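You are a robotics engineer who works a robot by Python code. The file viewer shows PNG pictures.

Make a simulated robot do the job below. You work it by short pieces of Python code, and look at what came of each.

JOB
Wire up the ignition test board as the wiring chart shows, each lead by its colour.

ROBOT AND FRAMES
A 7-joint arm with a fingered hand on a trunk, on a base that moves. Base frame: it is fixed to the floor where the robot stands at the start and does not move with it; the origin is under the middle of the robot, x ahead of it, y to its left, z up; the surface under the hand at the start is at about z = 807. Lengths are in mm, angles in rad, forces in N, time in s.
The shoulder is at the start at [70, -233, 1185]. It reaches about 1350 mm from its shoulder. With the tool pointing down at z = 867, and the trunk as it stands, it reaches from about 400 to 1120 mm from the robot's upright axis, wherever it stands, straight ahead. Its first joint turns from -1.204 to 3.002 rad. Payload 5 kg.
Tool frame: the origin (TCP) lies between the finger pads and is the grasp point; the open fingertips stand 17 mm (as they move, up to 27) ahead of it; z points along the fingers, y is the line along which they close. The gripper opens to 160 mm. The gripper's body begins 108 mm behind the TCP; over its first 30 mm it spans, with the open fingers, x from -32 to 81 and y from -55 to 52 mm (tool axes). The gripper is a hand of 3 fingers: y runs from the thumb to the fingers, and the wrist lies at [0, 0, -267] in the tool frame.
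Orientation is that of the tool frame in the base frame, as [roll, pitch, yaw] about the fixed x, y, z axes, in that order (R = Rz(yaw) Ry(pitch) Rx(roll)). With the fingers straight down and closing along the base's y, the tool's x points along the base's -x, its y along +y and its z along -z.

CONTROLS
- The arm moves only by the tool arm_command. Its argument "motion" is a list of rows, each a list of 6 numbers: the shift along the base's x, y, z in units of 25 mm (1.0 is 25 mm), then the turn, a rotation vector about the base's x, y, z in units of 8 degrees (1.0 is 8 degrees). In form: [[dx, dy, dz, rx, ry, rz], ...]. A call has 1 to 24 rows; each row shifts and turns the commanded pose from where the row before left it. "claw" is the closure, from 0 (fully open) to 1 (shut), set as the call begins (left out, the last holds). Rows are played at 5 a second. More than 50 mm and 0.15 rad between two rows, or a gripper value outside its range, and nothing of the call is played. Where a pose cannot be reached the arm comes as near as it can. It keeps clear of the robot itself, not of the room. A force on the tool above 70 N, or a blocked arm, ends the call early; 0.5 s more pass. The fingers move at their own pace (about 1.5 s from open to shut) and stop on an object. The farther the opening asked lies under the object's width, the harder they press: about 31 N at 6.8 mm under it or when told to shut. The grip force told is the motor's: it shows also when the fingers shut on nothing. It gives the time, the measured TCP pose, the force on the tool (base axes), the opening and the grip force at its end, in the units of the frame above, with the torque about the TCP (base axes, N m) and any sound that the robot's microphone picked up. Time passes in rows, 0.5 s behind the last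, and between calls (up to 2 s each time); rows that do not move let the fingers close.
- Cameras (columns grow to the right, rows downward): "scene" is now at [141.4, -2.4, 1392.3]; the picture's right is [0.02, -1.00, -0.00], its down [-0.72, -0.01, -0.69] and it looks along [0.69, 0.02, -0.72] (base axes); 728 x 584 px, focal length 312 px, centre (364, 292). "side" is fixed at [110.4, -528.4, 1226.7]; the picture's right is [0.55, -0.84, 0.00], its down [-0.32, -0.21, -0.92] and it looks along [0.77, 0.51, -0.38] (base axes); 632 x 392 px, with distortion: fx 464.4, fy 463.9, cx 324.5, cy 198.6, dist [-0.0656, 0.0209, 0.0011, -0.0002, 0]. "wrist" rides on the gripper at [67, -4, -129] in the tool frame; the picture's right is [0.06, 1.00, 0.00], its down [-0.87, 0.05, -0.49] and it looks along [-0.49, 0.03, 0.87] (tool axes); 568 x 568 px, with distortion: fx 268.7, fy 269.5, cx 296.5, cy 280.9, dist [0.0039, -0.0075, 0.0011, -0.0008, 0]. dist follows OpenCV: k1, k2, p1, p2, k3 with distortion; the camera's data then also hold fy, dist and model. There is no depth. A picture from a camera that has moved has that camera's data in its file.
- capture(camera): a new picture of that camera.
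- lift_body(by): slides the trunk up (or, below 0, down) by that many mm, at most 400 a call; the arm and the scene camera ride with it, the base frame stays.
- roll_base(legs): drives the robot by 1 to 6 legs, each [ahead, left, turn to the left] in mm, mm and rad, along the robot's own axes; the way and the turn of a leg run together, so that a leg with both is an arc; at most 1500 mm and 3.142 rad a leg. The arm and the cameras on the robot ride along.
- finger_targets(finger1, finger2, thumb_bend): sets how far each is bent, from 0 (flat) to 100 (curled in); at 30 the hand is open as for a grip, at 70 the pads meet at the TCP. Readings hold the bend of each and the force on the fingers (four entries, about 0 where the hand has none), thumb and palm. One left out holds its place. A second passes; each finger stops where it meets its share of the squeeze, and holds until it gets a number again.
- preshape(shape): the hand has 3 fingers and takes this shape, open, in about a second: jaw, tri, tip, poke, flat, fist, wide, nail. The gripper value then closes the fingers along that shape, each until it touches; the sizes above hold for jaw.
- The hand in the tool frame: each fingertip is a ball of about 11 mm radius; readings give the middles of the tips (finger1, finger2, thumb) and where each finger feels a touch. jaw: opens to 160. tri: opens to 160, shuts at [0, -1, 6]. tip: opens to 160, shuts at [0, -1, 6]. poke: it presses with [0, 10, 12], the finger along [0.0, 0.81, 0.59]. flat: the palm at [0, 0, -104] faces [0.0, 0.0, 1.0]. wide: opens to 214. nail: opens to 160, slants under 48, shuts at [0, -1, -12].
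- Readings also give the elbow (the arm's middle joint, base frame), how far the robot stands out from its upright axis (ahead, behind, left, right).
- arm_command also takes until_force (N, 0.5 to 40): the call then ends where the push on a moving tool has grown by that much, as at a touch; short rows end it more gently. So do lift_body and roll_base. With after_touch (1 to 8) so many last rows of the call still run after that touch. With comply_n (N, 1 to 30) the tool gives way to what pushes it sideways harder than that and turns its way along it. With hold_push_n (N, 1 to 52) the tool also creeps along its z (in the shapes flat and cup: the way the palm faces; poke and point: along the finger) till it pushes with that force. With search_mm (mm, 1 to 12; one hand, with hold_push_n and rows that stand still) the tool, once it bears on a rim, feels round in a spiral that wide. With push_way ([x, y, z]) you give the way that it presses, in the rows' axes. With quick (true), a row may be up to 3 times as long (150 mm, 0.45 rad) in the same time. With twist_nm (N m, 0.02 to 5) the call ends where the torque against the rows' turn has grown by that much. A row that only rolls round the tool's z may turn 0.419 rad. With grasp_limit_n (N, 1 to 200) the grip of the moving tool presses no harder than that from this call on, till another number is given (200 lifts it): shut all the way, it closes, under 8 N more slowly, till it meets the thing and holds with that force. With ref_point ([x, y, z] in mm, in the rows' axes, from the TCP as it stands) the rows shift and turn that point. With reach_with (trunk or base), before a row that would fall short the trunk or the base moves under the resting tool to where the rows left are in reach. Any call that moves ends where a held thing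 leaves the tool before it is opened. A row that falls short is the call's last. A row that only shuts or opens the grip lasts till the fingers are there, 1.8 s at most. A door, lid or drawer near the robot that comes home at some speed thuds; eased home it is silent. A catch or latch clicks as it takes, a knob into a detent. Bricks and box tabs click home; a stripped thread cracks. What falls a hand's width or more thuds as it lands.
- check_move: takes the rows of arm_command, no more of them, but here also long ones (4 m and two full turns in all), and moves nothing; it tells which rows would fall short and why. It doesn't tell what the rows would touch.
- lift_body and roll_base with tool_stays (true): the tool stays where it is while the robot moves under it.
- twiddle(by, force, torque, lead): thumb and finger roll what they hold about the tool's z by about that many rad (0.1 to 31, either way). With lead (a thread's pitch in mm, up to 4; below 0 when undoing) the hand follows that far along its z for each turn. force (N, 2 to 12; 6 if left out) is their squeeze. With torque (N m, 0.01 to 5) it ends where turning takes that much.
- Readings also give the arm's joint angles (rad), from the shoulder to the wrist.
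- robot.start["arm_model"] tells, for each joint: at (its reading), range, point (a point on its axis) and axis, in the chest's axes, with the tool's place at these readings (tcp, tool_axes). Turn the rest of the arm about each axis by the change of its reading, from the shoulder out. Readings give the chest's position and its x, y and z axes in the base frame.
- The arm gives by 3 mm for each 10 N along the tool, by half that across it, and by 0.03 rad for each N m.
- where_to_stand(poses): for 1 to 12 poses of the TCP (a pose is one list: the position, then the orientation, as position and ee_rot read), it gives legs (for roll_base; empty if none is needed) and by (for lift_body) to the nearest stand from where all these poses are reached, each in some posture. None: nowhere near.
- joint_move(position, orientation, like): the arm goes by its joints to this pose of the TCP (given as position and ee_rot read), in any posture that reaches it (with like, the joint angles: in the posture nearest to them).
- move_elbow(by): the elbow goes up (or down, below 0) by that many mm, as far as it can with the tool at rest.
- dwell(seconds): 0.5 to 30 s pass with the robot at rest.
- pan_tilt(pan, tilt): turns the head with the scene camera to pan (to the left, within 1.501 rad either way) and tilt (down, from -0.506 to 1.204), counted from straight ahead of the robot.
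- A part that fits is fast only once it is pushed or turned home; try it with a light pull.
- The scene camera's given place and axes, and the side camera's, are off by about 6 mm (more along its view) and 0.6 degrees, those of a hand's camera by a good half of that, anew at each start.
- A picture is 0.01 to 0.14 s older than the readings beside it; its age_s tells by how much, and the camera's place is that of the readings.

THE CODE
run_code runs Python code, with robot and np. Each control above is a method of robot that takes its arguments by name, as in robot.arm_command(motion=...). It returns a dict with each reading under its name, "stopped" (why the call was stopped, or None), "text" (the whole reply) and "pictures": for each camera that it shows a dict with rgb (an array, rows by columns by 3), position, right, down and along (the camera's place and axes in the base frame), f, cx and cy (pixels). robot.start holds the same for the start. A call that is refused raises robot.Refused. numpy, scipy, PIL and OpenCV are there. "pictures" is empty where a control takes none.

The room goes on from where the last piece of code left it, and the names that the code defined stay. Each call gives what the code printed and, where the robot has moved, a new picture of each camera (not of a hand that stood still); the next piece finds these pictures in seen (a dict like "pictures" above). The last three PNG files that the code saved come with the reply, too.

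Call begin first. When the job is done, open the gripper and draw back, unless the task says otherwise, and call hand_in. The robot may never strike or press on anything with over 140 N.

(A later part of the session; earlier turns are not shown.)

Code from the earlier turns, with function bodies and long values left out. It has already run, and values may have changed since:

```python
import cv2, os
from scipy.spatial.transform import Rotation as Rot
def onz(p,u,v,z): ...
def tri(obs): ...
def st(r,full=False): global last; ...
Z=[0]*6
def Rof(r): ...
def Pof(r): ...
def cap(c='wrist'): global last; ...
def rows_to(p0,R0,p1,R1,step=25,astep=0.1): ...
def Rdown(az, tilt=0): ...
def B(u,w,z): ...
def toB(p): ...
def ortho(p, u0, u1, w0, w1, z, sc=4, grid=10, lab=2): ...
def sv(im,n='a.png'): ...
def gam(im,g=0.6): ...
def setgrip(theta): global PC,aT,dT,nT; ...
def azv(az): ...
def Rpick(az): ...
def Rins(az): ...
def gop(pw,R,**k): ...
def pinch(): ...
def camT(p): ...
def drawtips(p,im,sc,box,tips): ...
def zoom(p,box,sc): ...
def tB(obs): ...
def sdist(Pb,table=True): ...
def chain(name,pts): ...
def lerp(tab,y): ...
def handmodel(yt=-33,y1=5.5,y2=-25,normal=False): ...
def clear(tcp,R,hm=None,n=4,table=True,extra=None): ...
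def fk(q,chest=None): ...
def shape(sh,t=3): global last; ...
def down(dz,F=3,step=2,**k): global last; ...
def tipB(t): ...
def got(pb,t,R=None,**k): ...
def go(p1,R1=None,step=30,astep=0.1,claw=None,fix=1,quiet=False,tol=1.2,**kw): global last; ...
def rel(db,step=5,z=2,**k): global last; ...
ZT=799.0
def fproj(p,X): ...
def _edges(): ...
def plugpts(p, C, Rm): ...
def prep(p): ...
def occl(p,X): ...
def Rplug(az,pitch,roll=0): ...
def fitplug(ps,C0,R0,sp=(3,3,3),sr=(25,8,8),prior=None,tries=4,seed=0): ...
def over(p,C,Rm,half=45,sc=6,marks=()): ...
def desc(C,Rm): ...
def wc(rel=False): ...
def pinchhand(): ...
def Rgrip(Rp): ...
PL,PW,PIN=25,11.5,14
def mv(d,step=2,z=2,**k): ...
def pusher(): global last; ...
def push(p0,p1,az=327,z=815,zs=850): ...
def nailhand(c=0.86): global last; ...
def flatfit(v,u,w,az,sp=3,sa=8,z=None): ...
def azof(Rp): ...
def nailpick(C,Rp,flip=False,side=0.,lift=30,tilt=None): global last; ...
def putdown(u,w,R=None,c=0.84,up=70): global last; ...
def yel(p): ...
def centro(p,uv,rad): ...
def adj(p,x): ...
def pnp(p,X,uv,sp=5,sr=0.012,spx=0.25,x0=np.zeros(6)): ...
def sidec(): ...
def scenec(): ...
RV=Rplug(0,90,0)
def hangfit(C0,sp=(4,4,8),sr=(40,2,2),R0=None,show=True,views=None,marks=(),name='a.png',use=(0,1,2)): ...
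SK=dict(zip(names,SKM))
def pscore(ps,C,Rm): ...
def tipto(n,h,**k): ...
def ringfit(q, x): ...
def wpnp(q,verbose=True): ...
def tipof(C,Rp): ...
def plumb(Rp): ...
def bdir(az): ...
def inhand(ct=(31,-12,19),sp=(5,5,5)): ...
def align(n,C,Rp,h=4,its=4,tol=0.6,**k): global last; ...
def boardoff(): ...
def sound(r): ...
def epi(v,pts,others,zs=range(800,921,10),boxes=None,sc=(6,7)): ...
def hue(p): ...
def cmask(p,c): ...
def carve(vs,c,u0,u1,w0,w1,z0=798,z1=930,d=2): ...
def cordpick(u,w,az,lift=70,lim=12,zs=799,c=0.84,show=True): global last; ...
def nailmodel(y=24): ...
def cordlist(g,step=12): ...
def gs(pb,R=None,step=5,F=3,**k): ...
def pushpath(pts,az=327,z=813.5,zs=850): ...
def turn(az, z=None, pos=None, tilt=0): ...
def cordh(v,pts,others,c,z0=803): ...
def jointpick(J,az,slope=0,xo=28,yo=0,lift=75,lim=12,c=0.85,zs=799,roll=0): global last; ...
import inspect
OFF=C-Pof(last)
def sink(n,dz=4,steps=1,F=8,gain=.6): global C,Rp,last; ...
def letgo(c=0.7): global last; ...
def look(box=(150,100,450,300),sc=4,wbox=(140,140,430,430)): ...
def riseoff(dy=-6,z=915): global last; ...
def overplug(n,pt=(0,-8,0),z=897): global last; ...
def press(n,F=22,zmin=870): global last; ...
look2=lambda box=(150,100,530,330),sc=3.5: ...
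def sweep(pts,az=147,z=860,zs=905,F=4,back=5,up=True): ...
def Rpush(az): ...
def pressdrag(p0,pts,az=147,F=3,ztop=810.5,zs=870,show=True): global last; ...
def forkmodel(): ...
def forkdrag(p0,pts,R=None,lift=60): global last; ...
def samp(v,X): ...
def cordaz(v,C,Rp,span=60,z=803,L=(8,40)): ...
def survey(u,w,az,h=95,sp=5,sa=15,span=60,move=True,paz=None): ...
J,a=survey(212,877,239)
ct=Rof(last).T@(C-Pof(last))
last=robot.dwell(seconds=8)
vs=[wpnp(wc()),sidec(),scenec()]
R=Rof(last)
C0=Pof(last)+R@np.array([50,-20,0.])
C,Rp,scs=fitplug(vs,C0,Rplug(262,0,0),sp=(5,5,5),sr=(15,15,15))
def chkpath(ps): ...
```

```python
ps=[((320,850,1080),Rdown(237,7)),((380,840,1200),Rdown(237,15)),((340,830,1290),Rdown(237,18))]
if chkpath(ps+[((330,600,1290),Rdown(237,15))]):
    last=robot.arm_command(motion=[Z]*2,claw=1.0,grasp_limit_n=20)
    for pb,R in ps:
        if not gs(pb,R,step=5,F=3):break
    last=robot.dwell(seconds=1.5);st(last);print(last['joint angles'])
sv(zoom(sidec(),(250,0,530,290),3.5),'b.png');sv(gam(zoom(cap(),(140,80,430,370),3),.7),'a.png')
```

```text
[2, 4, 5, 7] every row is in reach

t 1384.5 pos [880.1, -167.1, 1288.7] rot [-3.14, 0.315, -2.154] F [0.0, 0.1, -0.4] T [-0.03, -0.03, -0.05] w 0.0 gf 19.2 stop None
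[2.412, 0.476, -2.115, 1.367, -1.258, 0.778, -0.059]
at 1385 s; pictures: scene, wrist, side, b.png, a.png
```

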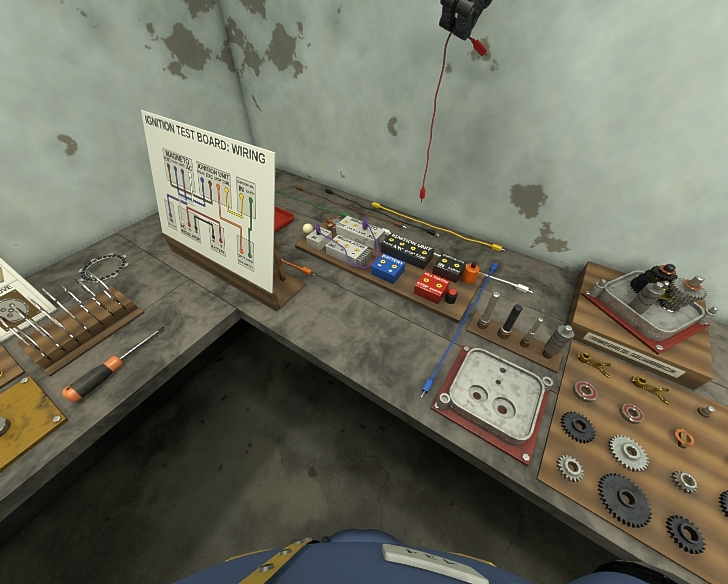

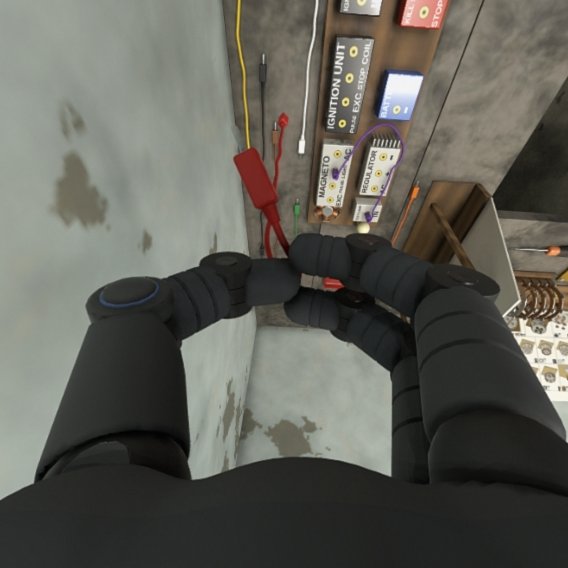

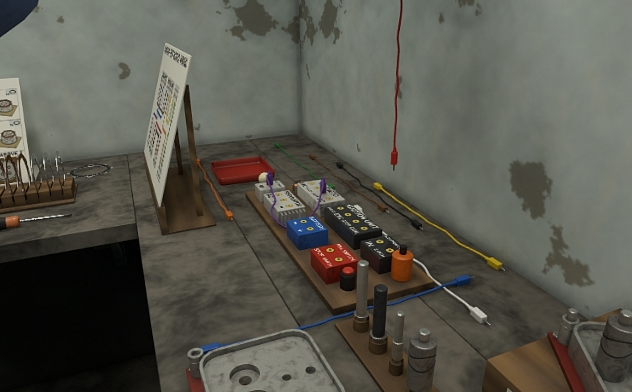

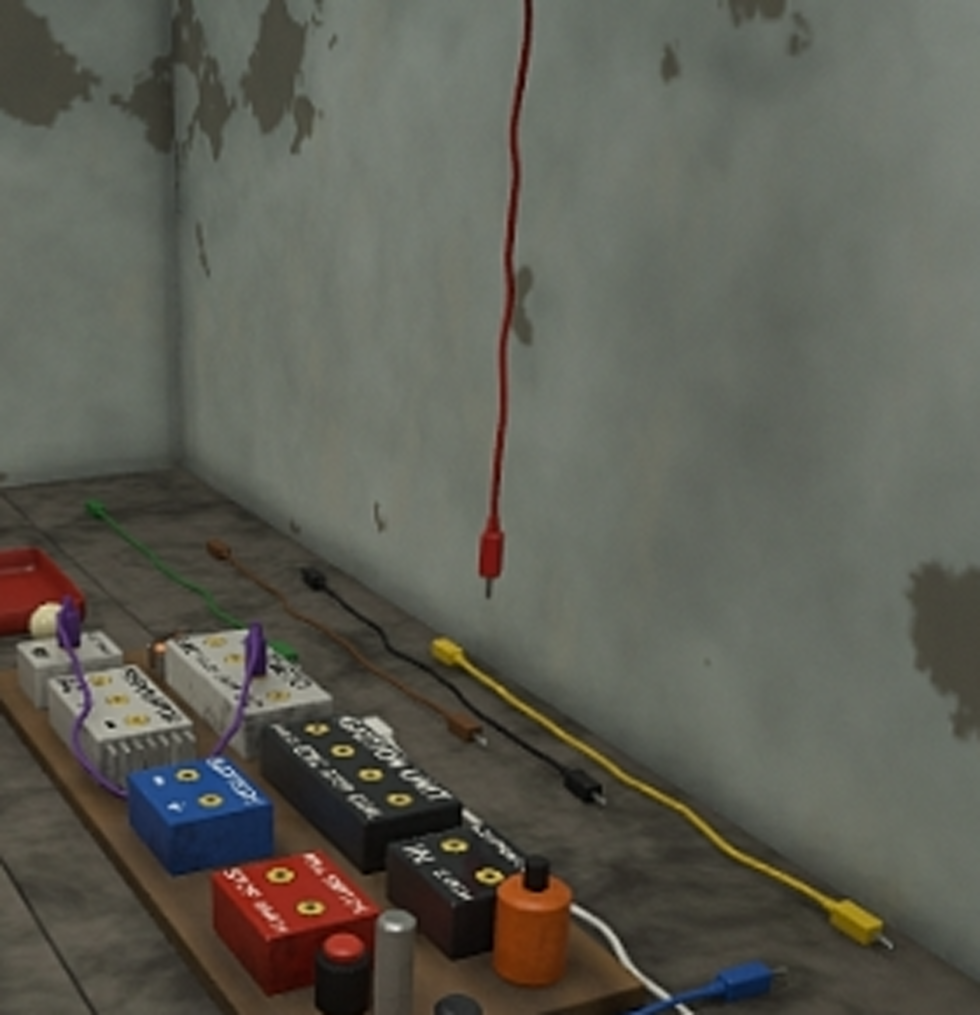

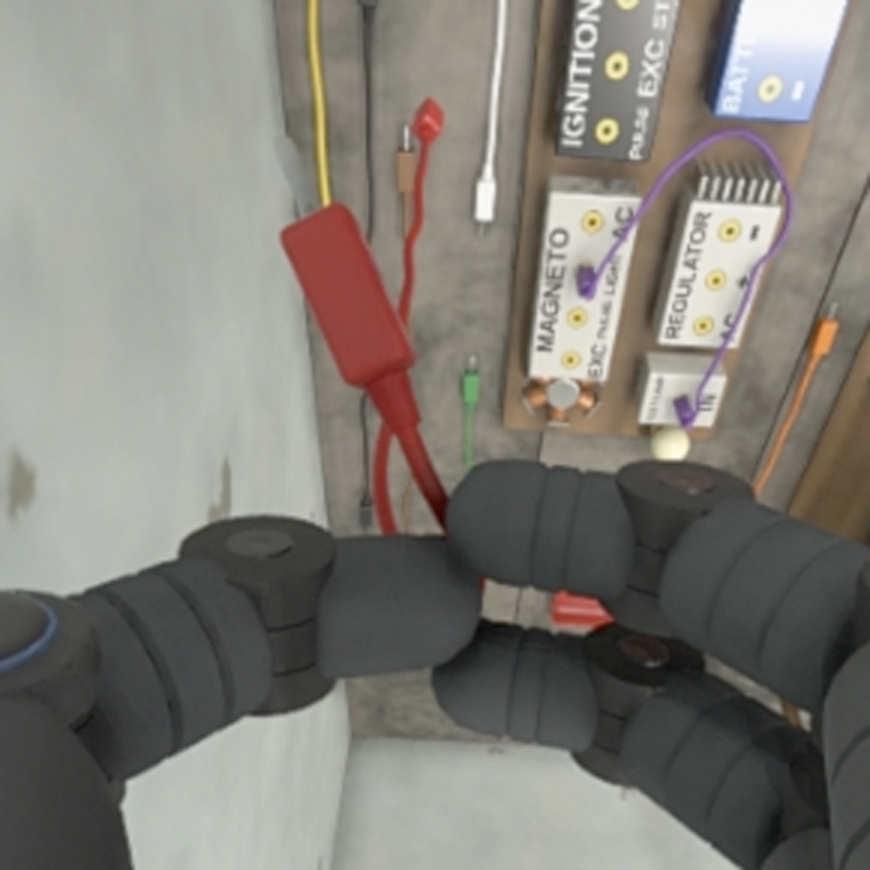

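```python
def Rlean(az,t,toward=340):
    # tool down at heading az, fingers leaning by t degrees toward the azimuth 'toward'
    a=np.radians(toward);return Rot.from_rotvec(np.radians(t)*np.array([np.sin(a),-np.cos(a),0])).as_matrix()@Rdown(az)
ps=[((290,700,1290),Rlean(265,12,20)),((250,560,1280),Rlean(300,5,20)),((230,470,1240),Rdown(335))]
if chkpath(ps+[((230,470,1180),Rdown(335)),((380,530,950),Rdown(345))]):
    for pb,R in ps:
        if not gs(pb,R,step=5,F=3):break
    last=robot.dwell(seconds=1.5);st(last);print(last['joint angles'])
```

```text
[2, 4, 6, 7, 10] every row is in reach

t 1408.3 pos [520.4, -65.8, 1240.5] rot [-3.139, 0.006, -0.431] F [-0.1, -0.2, 0.1] T [0.0, 0.01, 0.0] w 0.0 gf 20.2 stop None
[2.702, 0.48, -1.997, 2.121, -1.155, 0.915, -1.087]
at 1408 s; pictures: scene, wrist, side
```

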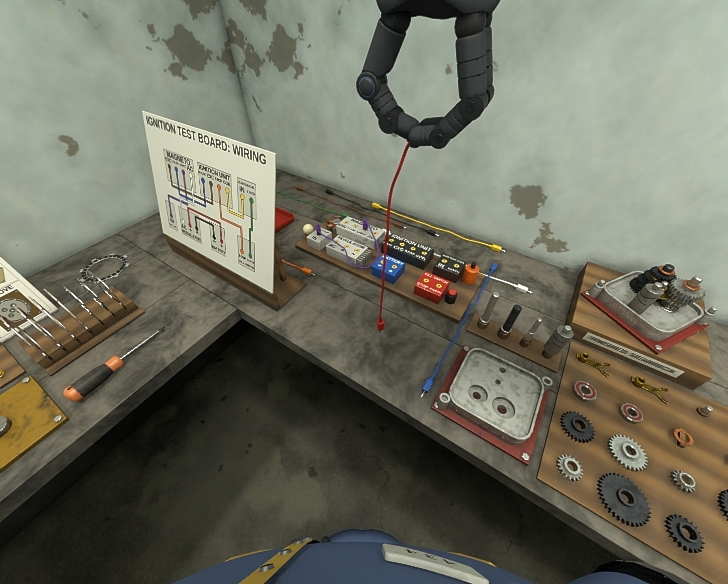

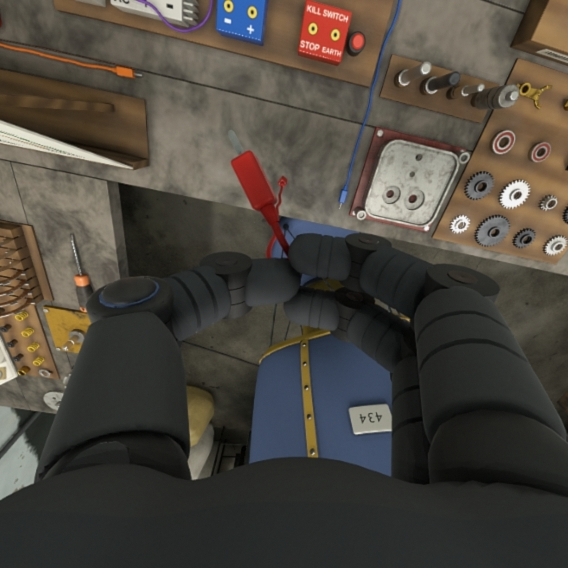

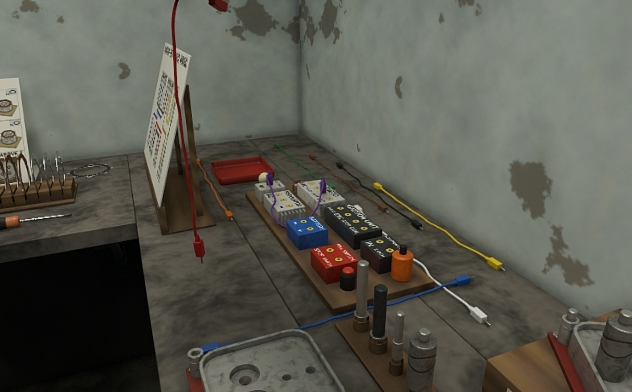

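```python
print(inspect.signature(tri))
sd=sidec();sc_=scenec()
def tri2(v1,uv1,v2,uv2):
    o=[]
    for v,uv in((v1,uv1),(v2,uv2)):
        d=onz(v,*uv,800.)-v['position'];o.append((v['position'],d/np.linalg.norm(d)))
    A=sum(np.eye(3)-np.outer(d,d) for p,d in o);b=sum((np.eye(3)-np.outer(d,d))@p for p,d in o);x=np.linalg.solve(A,b)
    return x,[round(float(np.linalg.norm(np.cross(x-p,d))),1) for p,d in o]
x,e=tri2(sd,(202,263),sc_,(380.5,331));print(toB(x),e,toB(Pof(last)))
```

```text
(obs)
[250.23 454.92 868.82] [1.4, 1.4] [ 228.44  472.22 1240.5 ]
at 1411 s; pictures: none, as the robot has not moved
```

```python
def lay(t0,d,az0,az1,L=372,prof=((0,0),(55,20),(125,72),(190,150),(250,260))):
    d=np.array(d,float);d/=np.linalg.norm(d)
    for k,(s,dz) in enumerate(prof):
        q=np.array(t0)+d*s
        if not gs((q[0],q[1],ZT+L-dz),Rdown(az0+(az1-az0)*k/(len(prof)-1)),step=5,F=3):break
        if k==0: robot.dwell(seconds=.5)
gs((165,460,1195),Rdown(340));last=robot.dwell(seconds=1.5)
lay((165,460),(.96,.28),340,350)
last=robot.dwell(seconds=1);st(last)
sv(zoom(sidec(),(120,100,400,330),4),'b.png');sv(ortho(scenec(),100,560,360,700,803,2.4),'a.png')
```

```text
t 1440.7 pos [664.9, 50.2, 910.0] rot [-3.14, -0.006, -0.173] F [0.3, -0.6, -0.1] T [0.0, 0.0, -0.01] w 0.0 gf 19.9 stop None
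at 1441 s; pictures: scene, wrist, side, b.png, a.png
```

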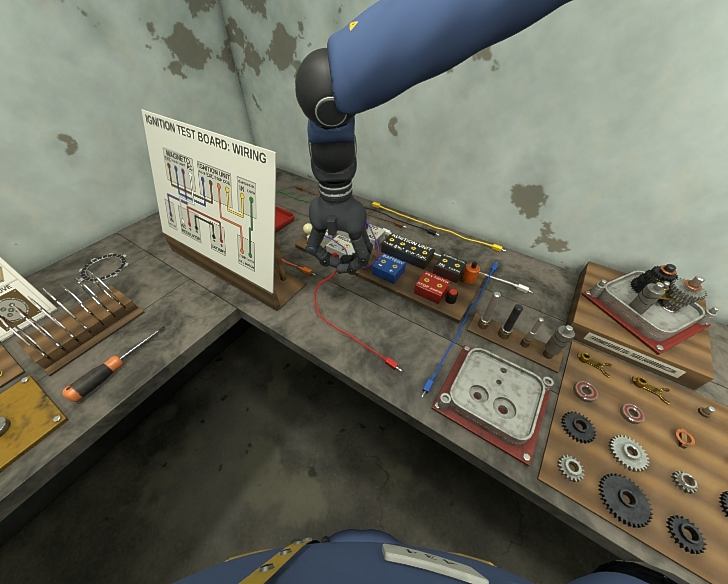

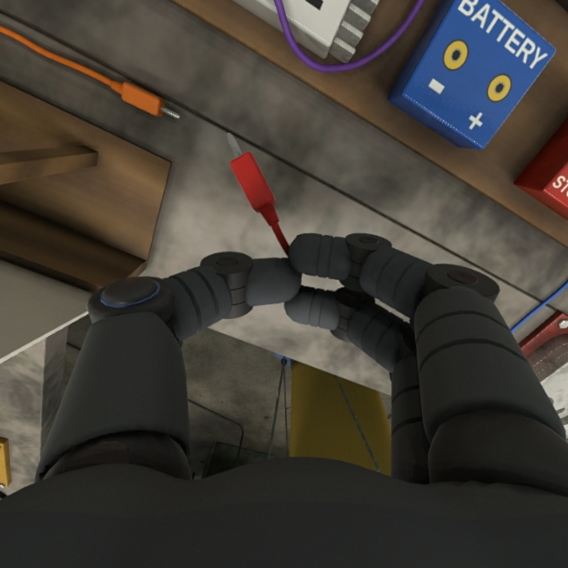

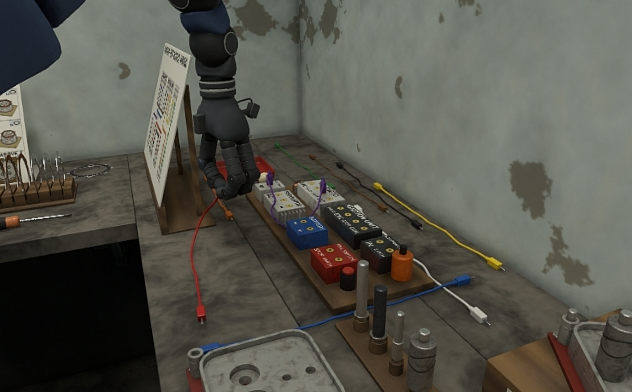

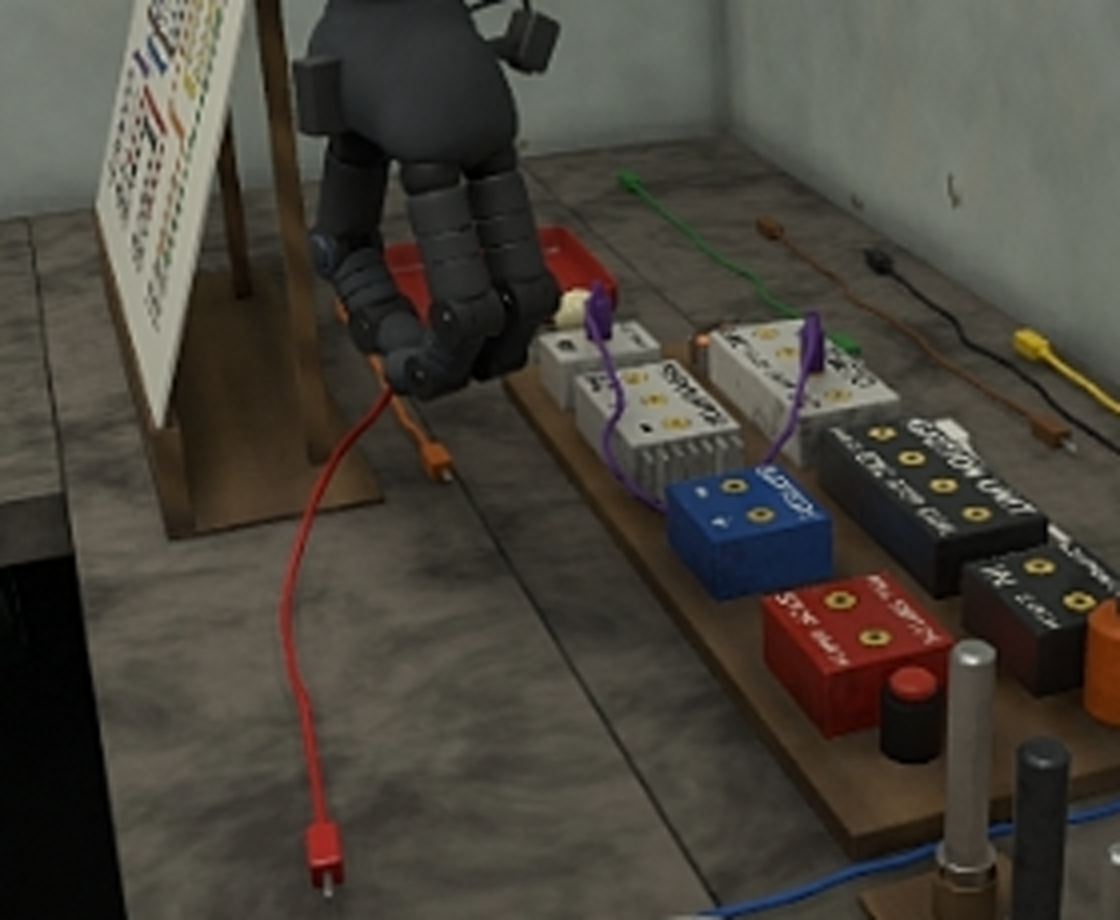

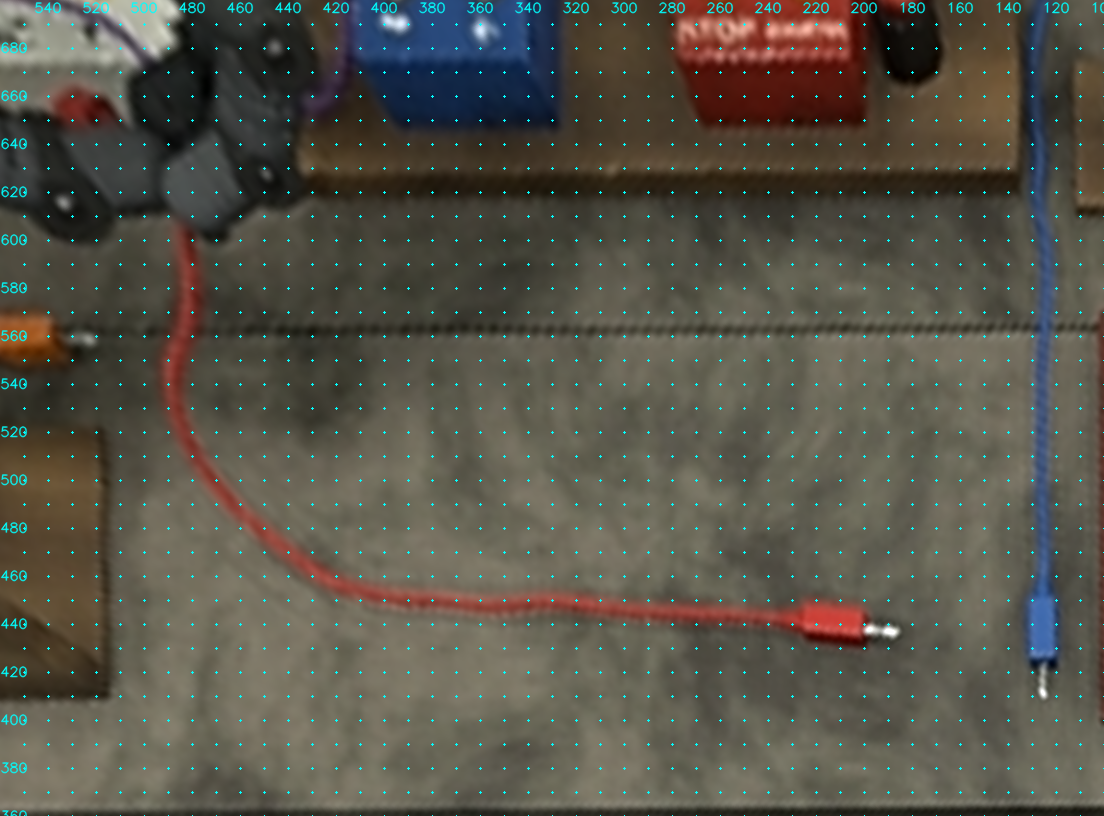

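```python
def refit(Ct,Rt,sp=(3,3,3),sr=(12,12,12),name='a.png',half=(60,30,24)):
    vs=[wpnp(wc(),False),sidec(),scenec()];R=Rof(last)
    C,Rp,scs=fitplug(vs,Pof(last)+R@Ct,R@Rt,sp=sp,sr=sr,tries=3);Ct=R.T@(C-Pof(last));Rt=R.T@Rp
    print(desc(C,Rp),scs,'tool',Ct,Rt[:,0],'joint',Ct-22.5*Rt[:,0])
    if name: sv(np.hstack([over(vs[k],C,Rp,half=half[k],sc=240//half[k]) for k in range(3)]),name)
    return C,Rp,Ct,Rt
R_=Rdown(239);Ct=np.array([45.8,-25.1,3.5]);Rt=R_.T@Rp
C,Rp,Ct,Rt=refit(Ct,Rt,name=None)
R=Rdown(292,35);tipt=Ct+Rt[:,0]*26.5;p=B(354,615,832)-R@tipt;print(toB(p),toB(R@Rt[:,0]),clear(p+B(0,45,0),R,nailmodel(8)))
if chkpath([(toB(p)+[0,0,20],R),(toB(p)+[0,45,0],R)]):
    gs(toB(p)+[0,0,20],R);gs(toB(p),R);last=robot.dwell(seconds=.5)
    C,Rp,Ct,Rt=refit(Ct,Rt)
```

```text
C [445.3  562.25 909.94] az 24.1 pitch 22.3 roll 15.7 tip [465.89 575.56 899.89] [3.0, 3.0, 2.92] tool [ 45.54 -24.96   0.37] [ 0.76 -0.52  0.38] joint [ 28.34 -13.33  -8.28]
[349.79 553.7  878.4 ] [ 0.19  0.63 -0.75] [(30.7, 'batt', 'f1_0'), (51.7, 'reg', 'th0'), (52.7, 'base', 'f1_0'), (56.9, 'kill', 'f1_1')]
[3, 4] every row is in reach

C [348.14 595.89 849.04] az 331.1 pitch 45.3 roll 26.4 tip [349.5  614.49 830.21] [3.59, 3.59, 3.59] tool [ 46.17 -22.77   2.37] [ 0.85 -0.45  0.27] joint [ 26.97 -12.7   -3.63]
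at 1449 s; pictures: scene, wrist, side, a.png
```

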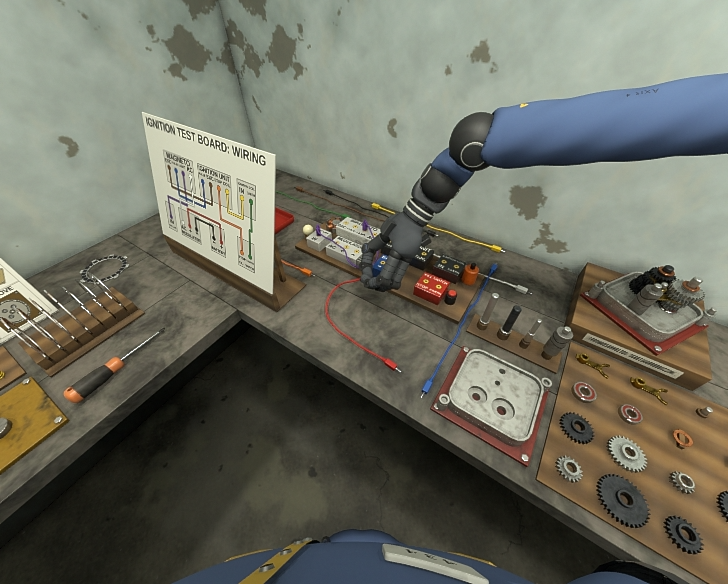

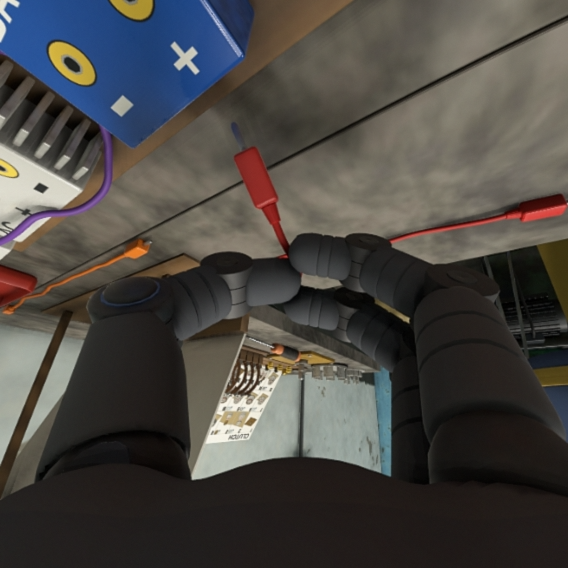

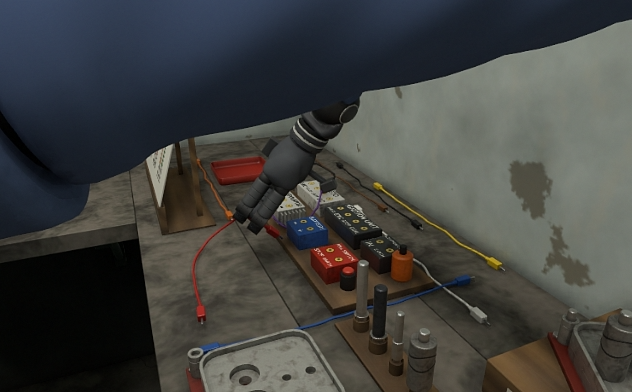

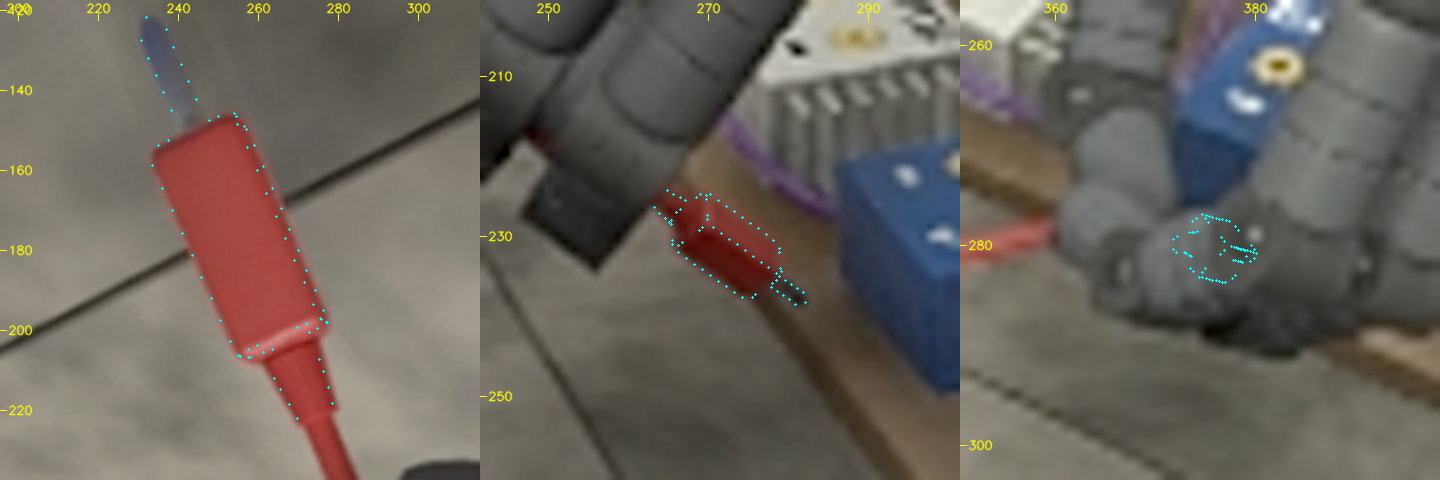

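```python
ims=[]
rel((0,18,4),step=3,until_force=3);st(last)
for k in range(4):
    rel((0,8,2),step=2,until_force=3,z=3);print(toB(Pof(last)),toB(np.array(last['force'])),last['torque'],last['stopped'])
    ims.append(np.vstack([gam(zoom(cap(),(200,110,360,290),2),.7),cv2.resize(zoom(cap('side'),(245,195,315,265),5),(320,320))]))
    if last['stopped']:break
sv(np.hstack(ims),'a.png')
```

```text
t 1451.1 pos [669.7, -19.2, 880.8] rot [3.137, 0.612, -1.191] F [-0.4, -0.5, -0.9] T [-0.02, -0.01, 0.0] w 0.0 gf 20.0 stop None
Traceback (most recent call last):
  File "code111", line 4, in <module>
    rel((0,8,2),step=2,until_force=3,z=3);print(toB(Pof(last)),toB(np.array(last['force'])),last['torque'],last['stopped'])
                                                                                            ~~~~^^^^^^^^^^
KeyError: 'torque'
at 1453 s; pictures: scene, wrist, side
```

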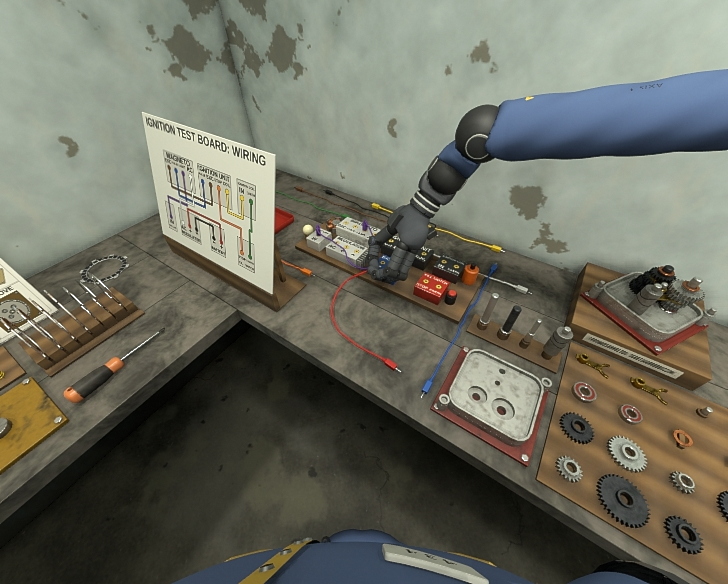

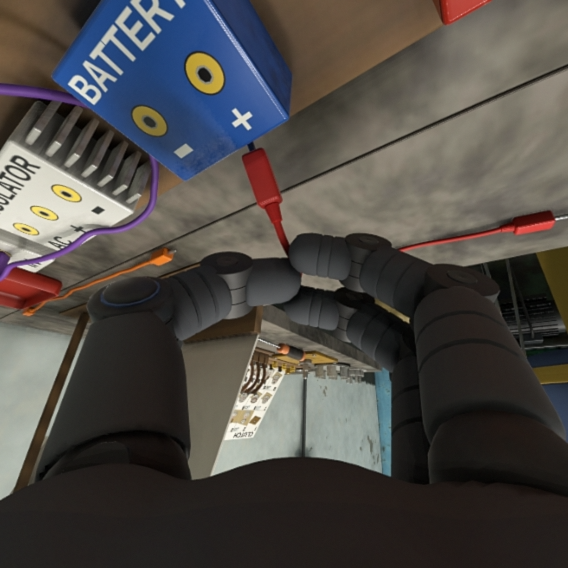

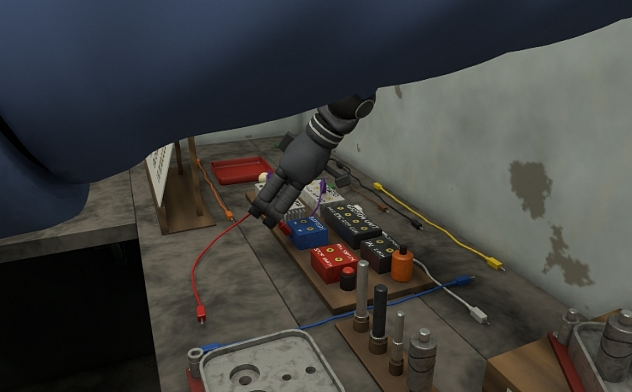

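```python
print(last.keys());st(last)
ims=[]
for k in range(4):
    rel((0,7,2),step=2,until_force=3,z=3);st(last)
    ims.append(np.vstack([gam(zoom(cap(),(200,110,360,290),2),.7),cv2.resize(zoom(cap('side'),(250,190,320,260),5),(320,320))]))
    if last['stopped']:break
sv(np.hstack(ims),'a.png')
```

```text
dict_keys(['stopped', 'text', 'time', 'position', 'ee_rot', 'force', 'mean force', 'wrist_torque', 'width', 'grasp_force', 'shape', 'bend', 'finger forces', 'fingertips', 'joint angles', 'elbow', "joints allow a turn about the tool's z of", 'trunk travel left (down, up)', 'robot x, y, heading', 'stands out', 'chest position', 'chest axes', 'head pan, tilt', 'pictures'])
t 1452.9 pos [676.9, -23.9, 883.6] rot [3.137, 0.612, -1.191] F [0.5, -0.1, -0.4] T [0.02, 0.0, 0.05] w 0.0 gf 20.4 stop None
t 1454.5 pos [681.7, -26.6, 884.1] rot [3.137, 0.612, -1.191] F [-0.6, 0.1, -0.3] T [-0.04, -0.02, -0.04] w 0.0 gf 20.4 stop None
t 1456.1 pos [689.6, -30.8, 887.0] rot [3.137, 0.612, -1.191] F [0.1, 0.4, 0.0] T [-0.01, 0.01, 0.02] w 0.0 gf 20.3 stop None
t 1457.7 pos [694.9, -32.7, 889.1] rot [3.137, 0.612, -1.191] F [-0.9, 0.2, 0.2] T [0.01, 0.01, -0.01] w 0.0 gf 20.1 stop None
t 1459.6 pos [701.1, -38.7, 891.6] rot [3.137, 0.612, -1.191] F [0.2, 0.3, -0.2] T [0.0, 0.02, 0.0] w 0.0 gf 20.1 stop None
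at 1460 s; pictures: scene, wrist, side, a.png
```

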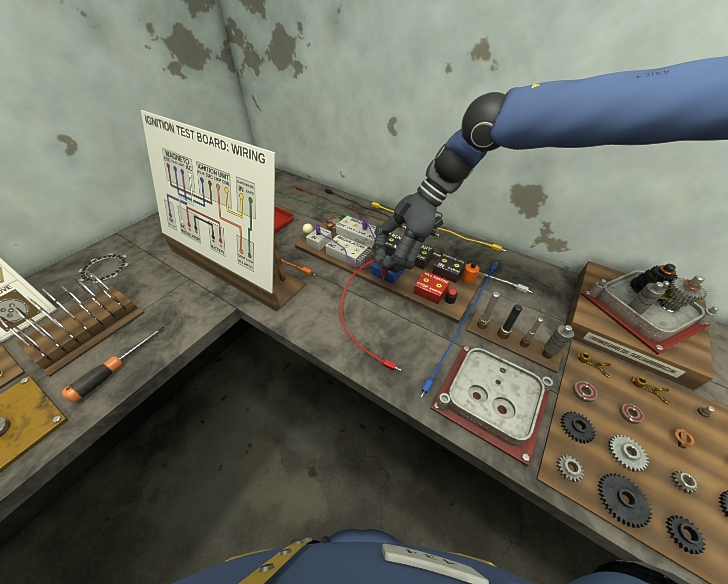

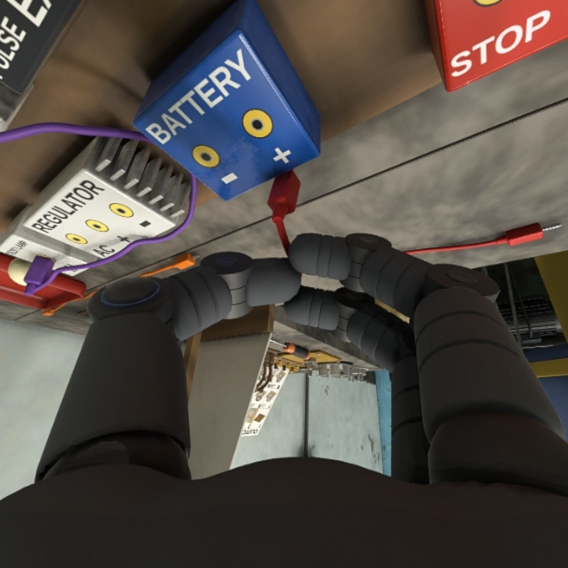

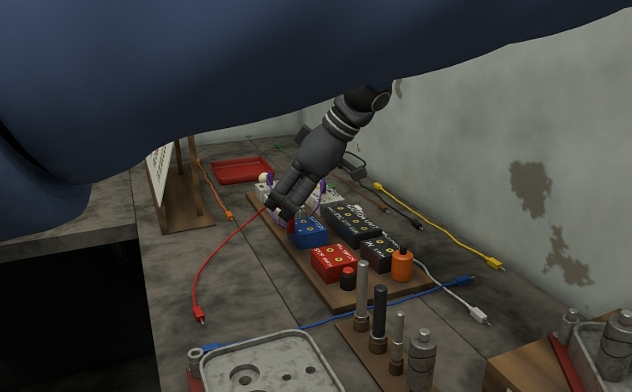

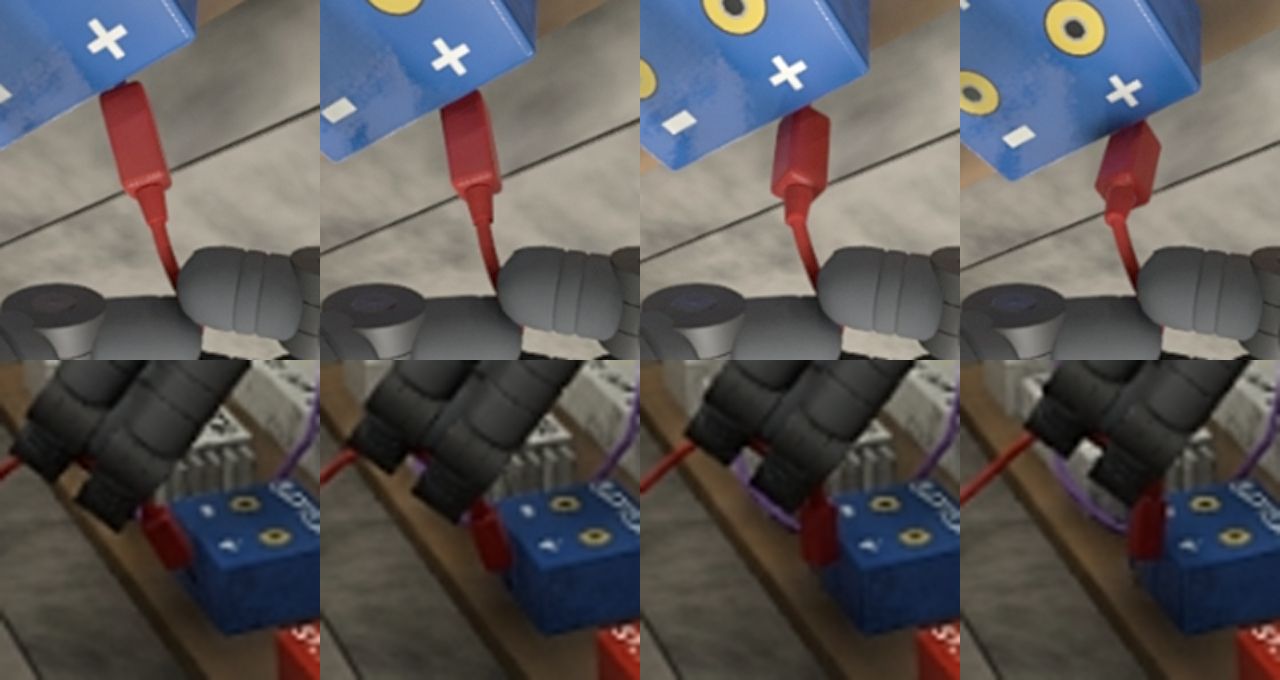

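```python
rel((0,-35,5),step=4);last=robot.dwell(seconds=1.5)
sv(np.hstack([gam(zoom(cap(),(200,110,360,290),3),.7),cv2.resize(zoom(cap('side'),(240,185,310,255),6),(540,540))]),'a.png')
```

```text
at 1464 s; pictures: scene, wrist, side, a.png
```

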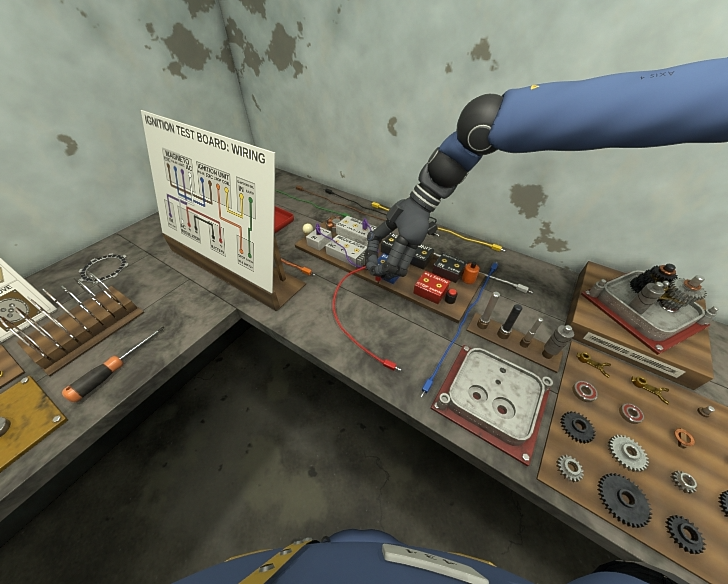

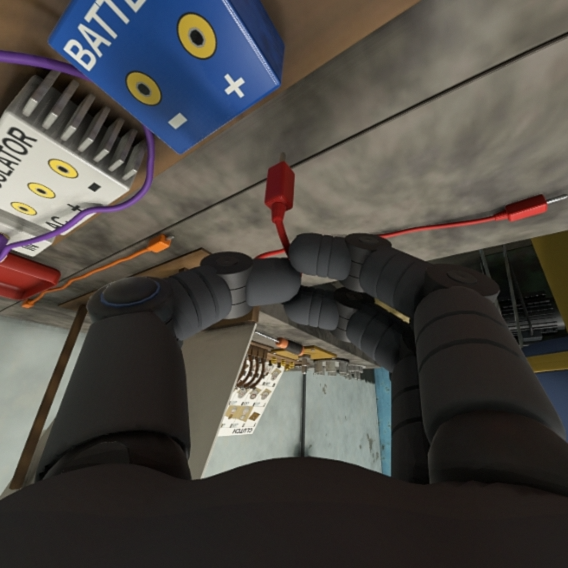

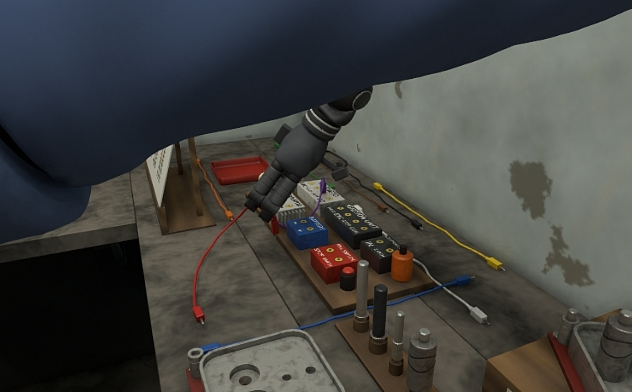

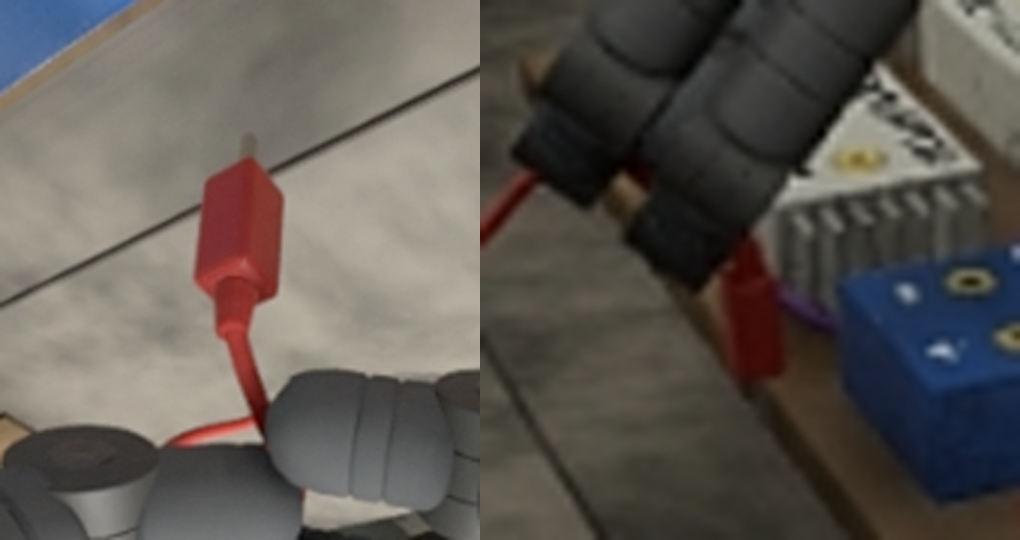

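```python
R=Rof(last);Rt=R.T@RV;Ct=np.array([27,-12.7,-5])+22.5*Rt[:,0]
C,Rp,Ct,Rt=refit(Ct,Rt,sr=(40,8,8),name='b.png')
gs(toB(Pof(last))+[0,0,15],Rdown(292),step=3);last=robot.dwell(seconds=1.5)
sv(np.hstack([gam(zoom(cap(),(200,110,360,290),3),.7),cv2.resize(zoom(cap('side'),(230,175,300,245),6),(540,540))]),'a.png')
```

```text
C [345.34 599.16 859.77] az 131.1 pitch 89.4 roll -14.3 tip [345.43 598.87 833.27] [4.03, 4.02, 4.02] tool [ 38.81 -12.05  16.24] [ 0.57 -0.    0.82] joint [ 26.08 -12.05  -2.31]
at 1469 s; pictures: scene, wrist, side, b.png, a.png
```

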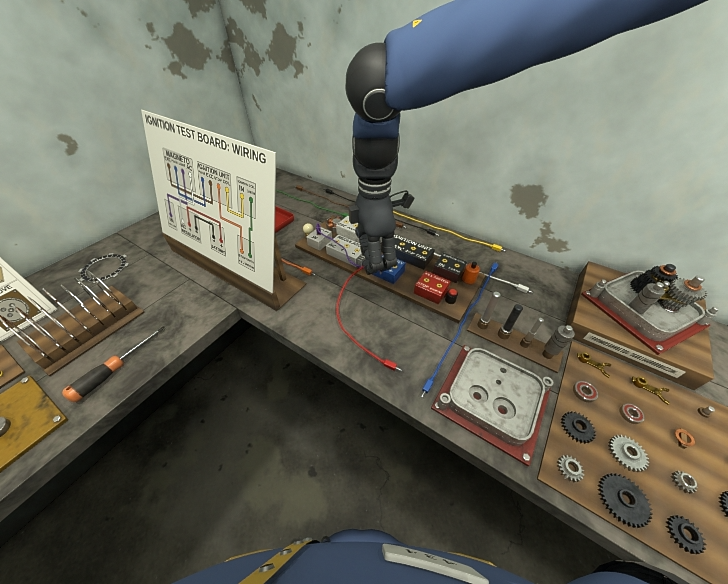

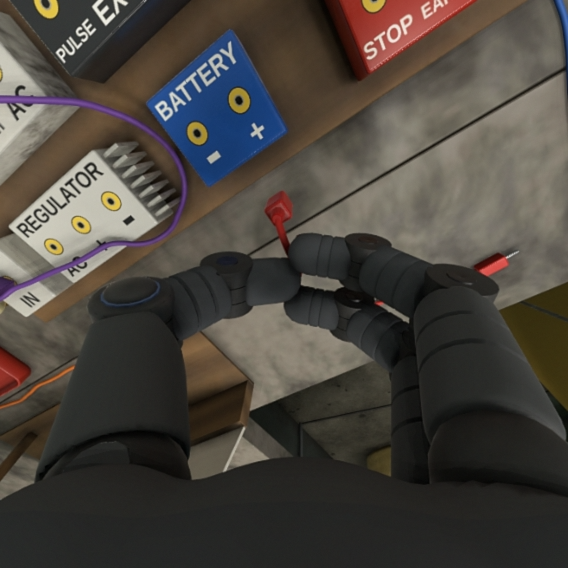

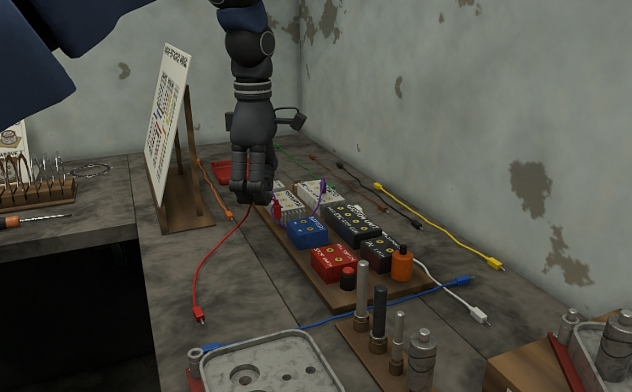

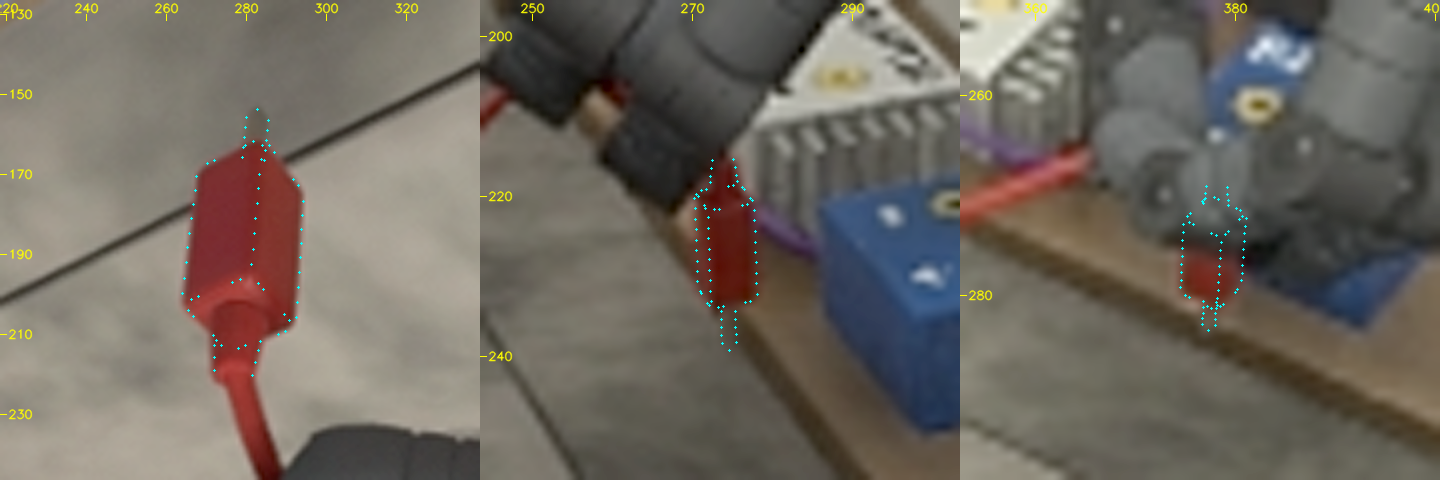

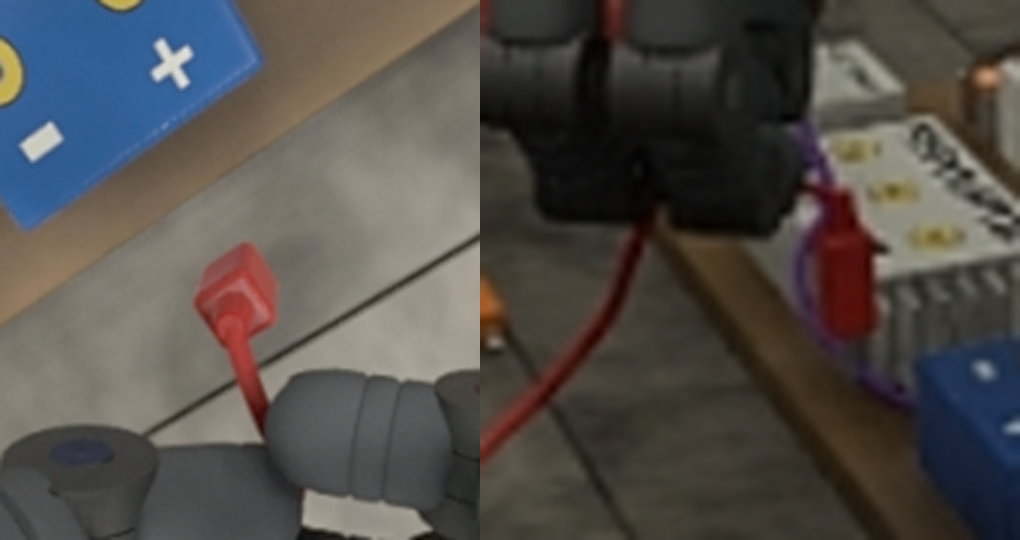

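```python
def carry(n,az,via=(),ct0=(26,-12,18)):
    global OFF,C,Rp,ct,last
    C,Rp=inhand(ct0,sp=(3,3,3));ct=Rof(last).T@(C-Pof(last))
    R=Rdown(az);OFF=R@ct;p=toB(SK[n]-OFF+[0,0,PL/2+PIN])
    print(clear(B(p[0],p[1],855)+R[:,0]*7,R,nailmodel(8),table=False,n=3),clear(B(p[0],p[1],859)+R[:,0]*5,R,nailmodel(36),table=False,n=2))
    for pb,a in list(via)+[((p[0],p[1],p[2]+50),az)]:
        if not gs(pb,Rdown(a),step=5,F=3): return False
    if not gs((p[0],p[1],p[2]+16),R,step=4,F=3): return False
    last=robot.dwell(seconds=1.5)
    C,Rp,vs=hangfit(Pof(last)+OFF,sp=(2.5,2.5,2.5),sr=(40,.7,.7),marks=[SK[n]]);print('in tool',Rof(last).T@(C-Pof(last)));return True
carry('r+',335,via=[((370,590,945),305)])
look2((220,140,420,260),6)
```

```text
pnp 5 [ 0.35  0.73 -0.16] rms 0.04 r 6.54
C [343.6  604.79 889.23] tip [343.78 605.23 862.74] axis [ 0.01  0.02 -1.  ] [3.43, 3.41, 3.41]
in tool [ 29.53 -12.85  23.13]
[(8.6, 'reg', 'f1_0'), (39.1, 'base', 'f1_0'), (42.9, 'batt', 'f2_1')] [(12.5, 'reg', 'th0'), (24.4, 'batt', 'f2_0')]
pnp 8 [-0.55 -0.59 -0.17] rms 0.11 r 6.48
C [484.43 665.56 891.51] tip [484.5  666.26 865.02] axis [ 0.    0.03 -1.  ] [3.67, 3.67, 3.67]
in tool [28.09 -9.26 21.04]
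at 1484 s; pictures: scene, wrist, side, a.png, b.png
```

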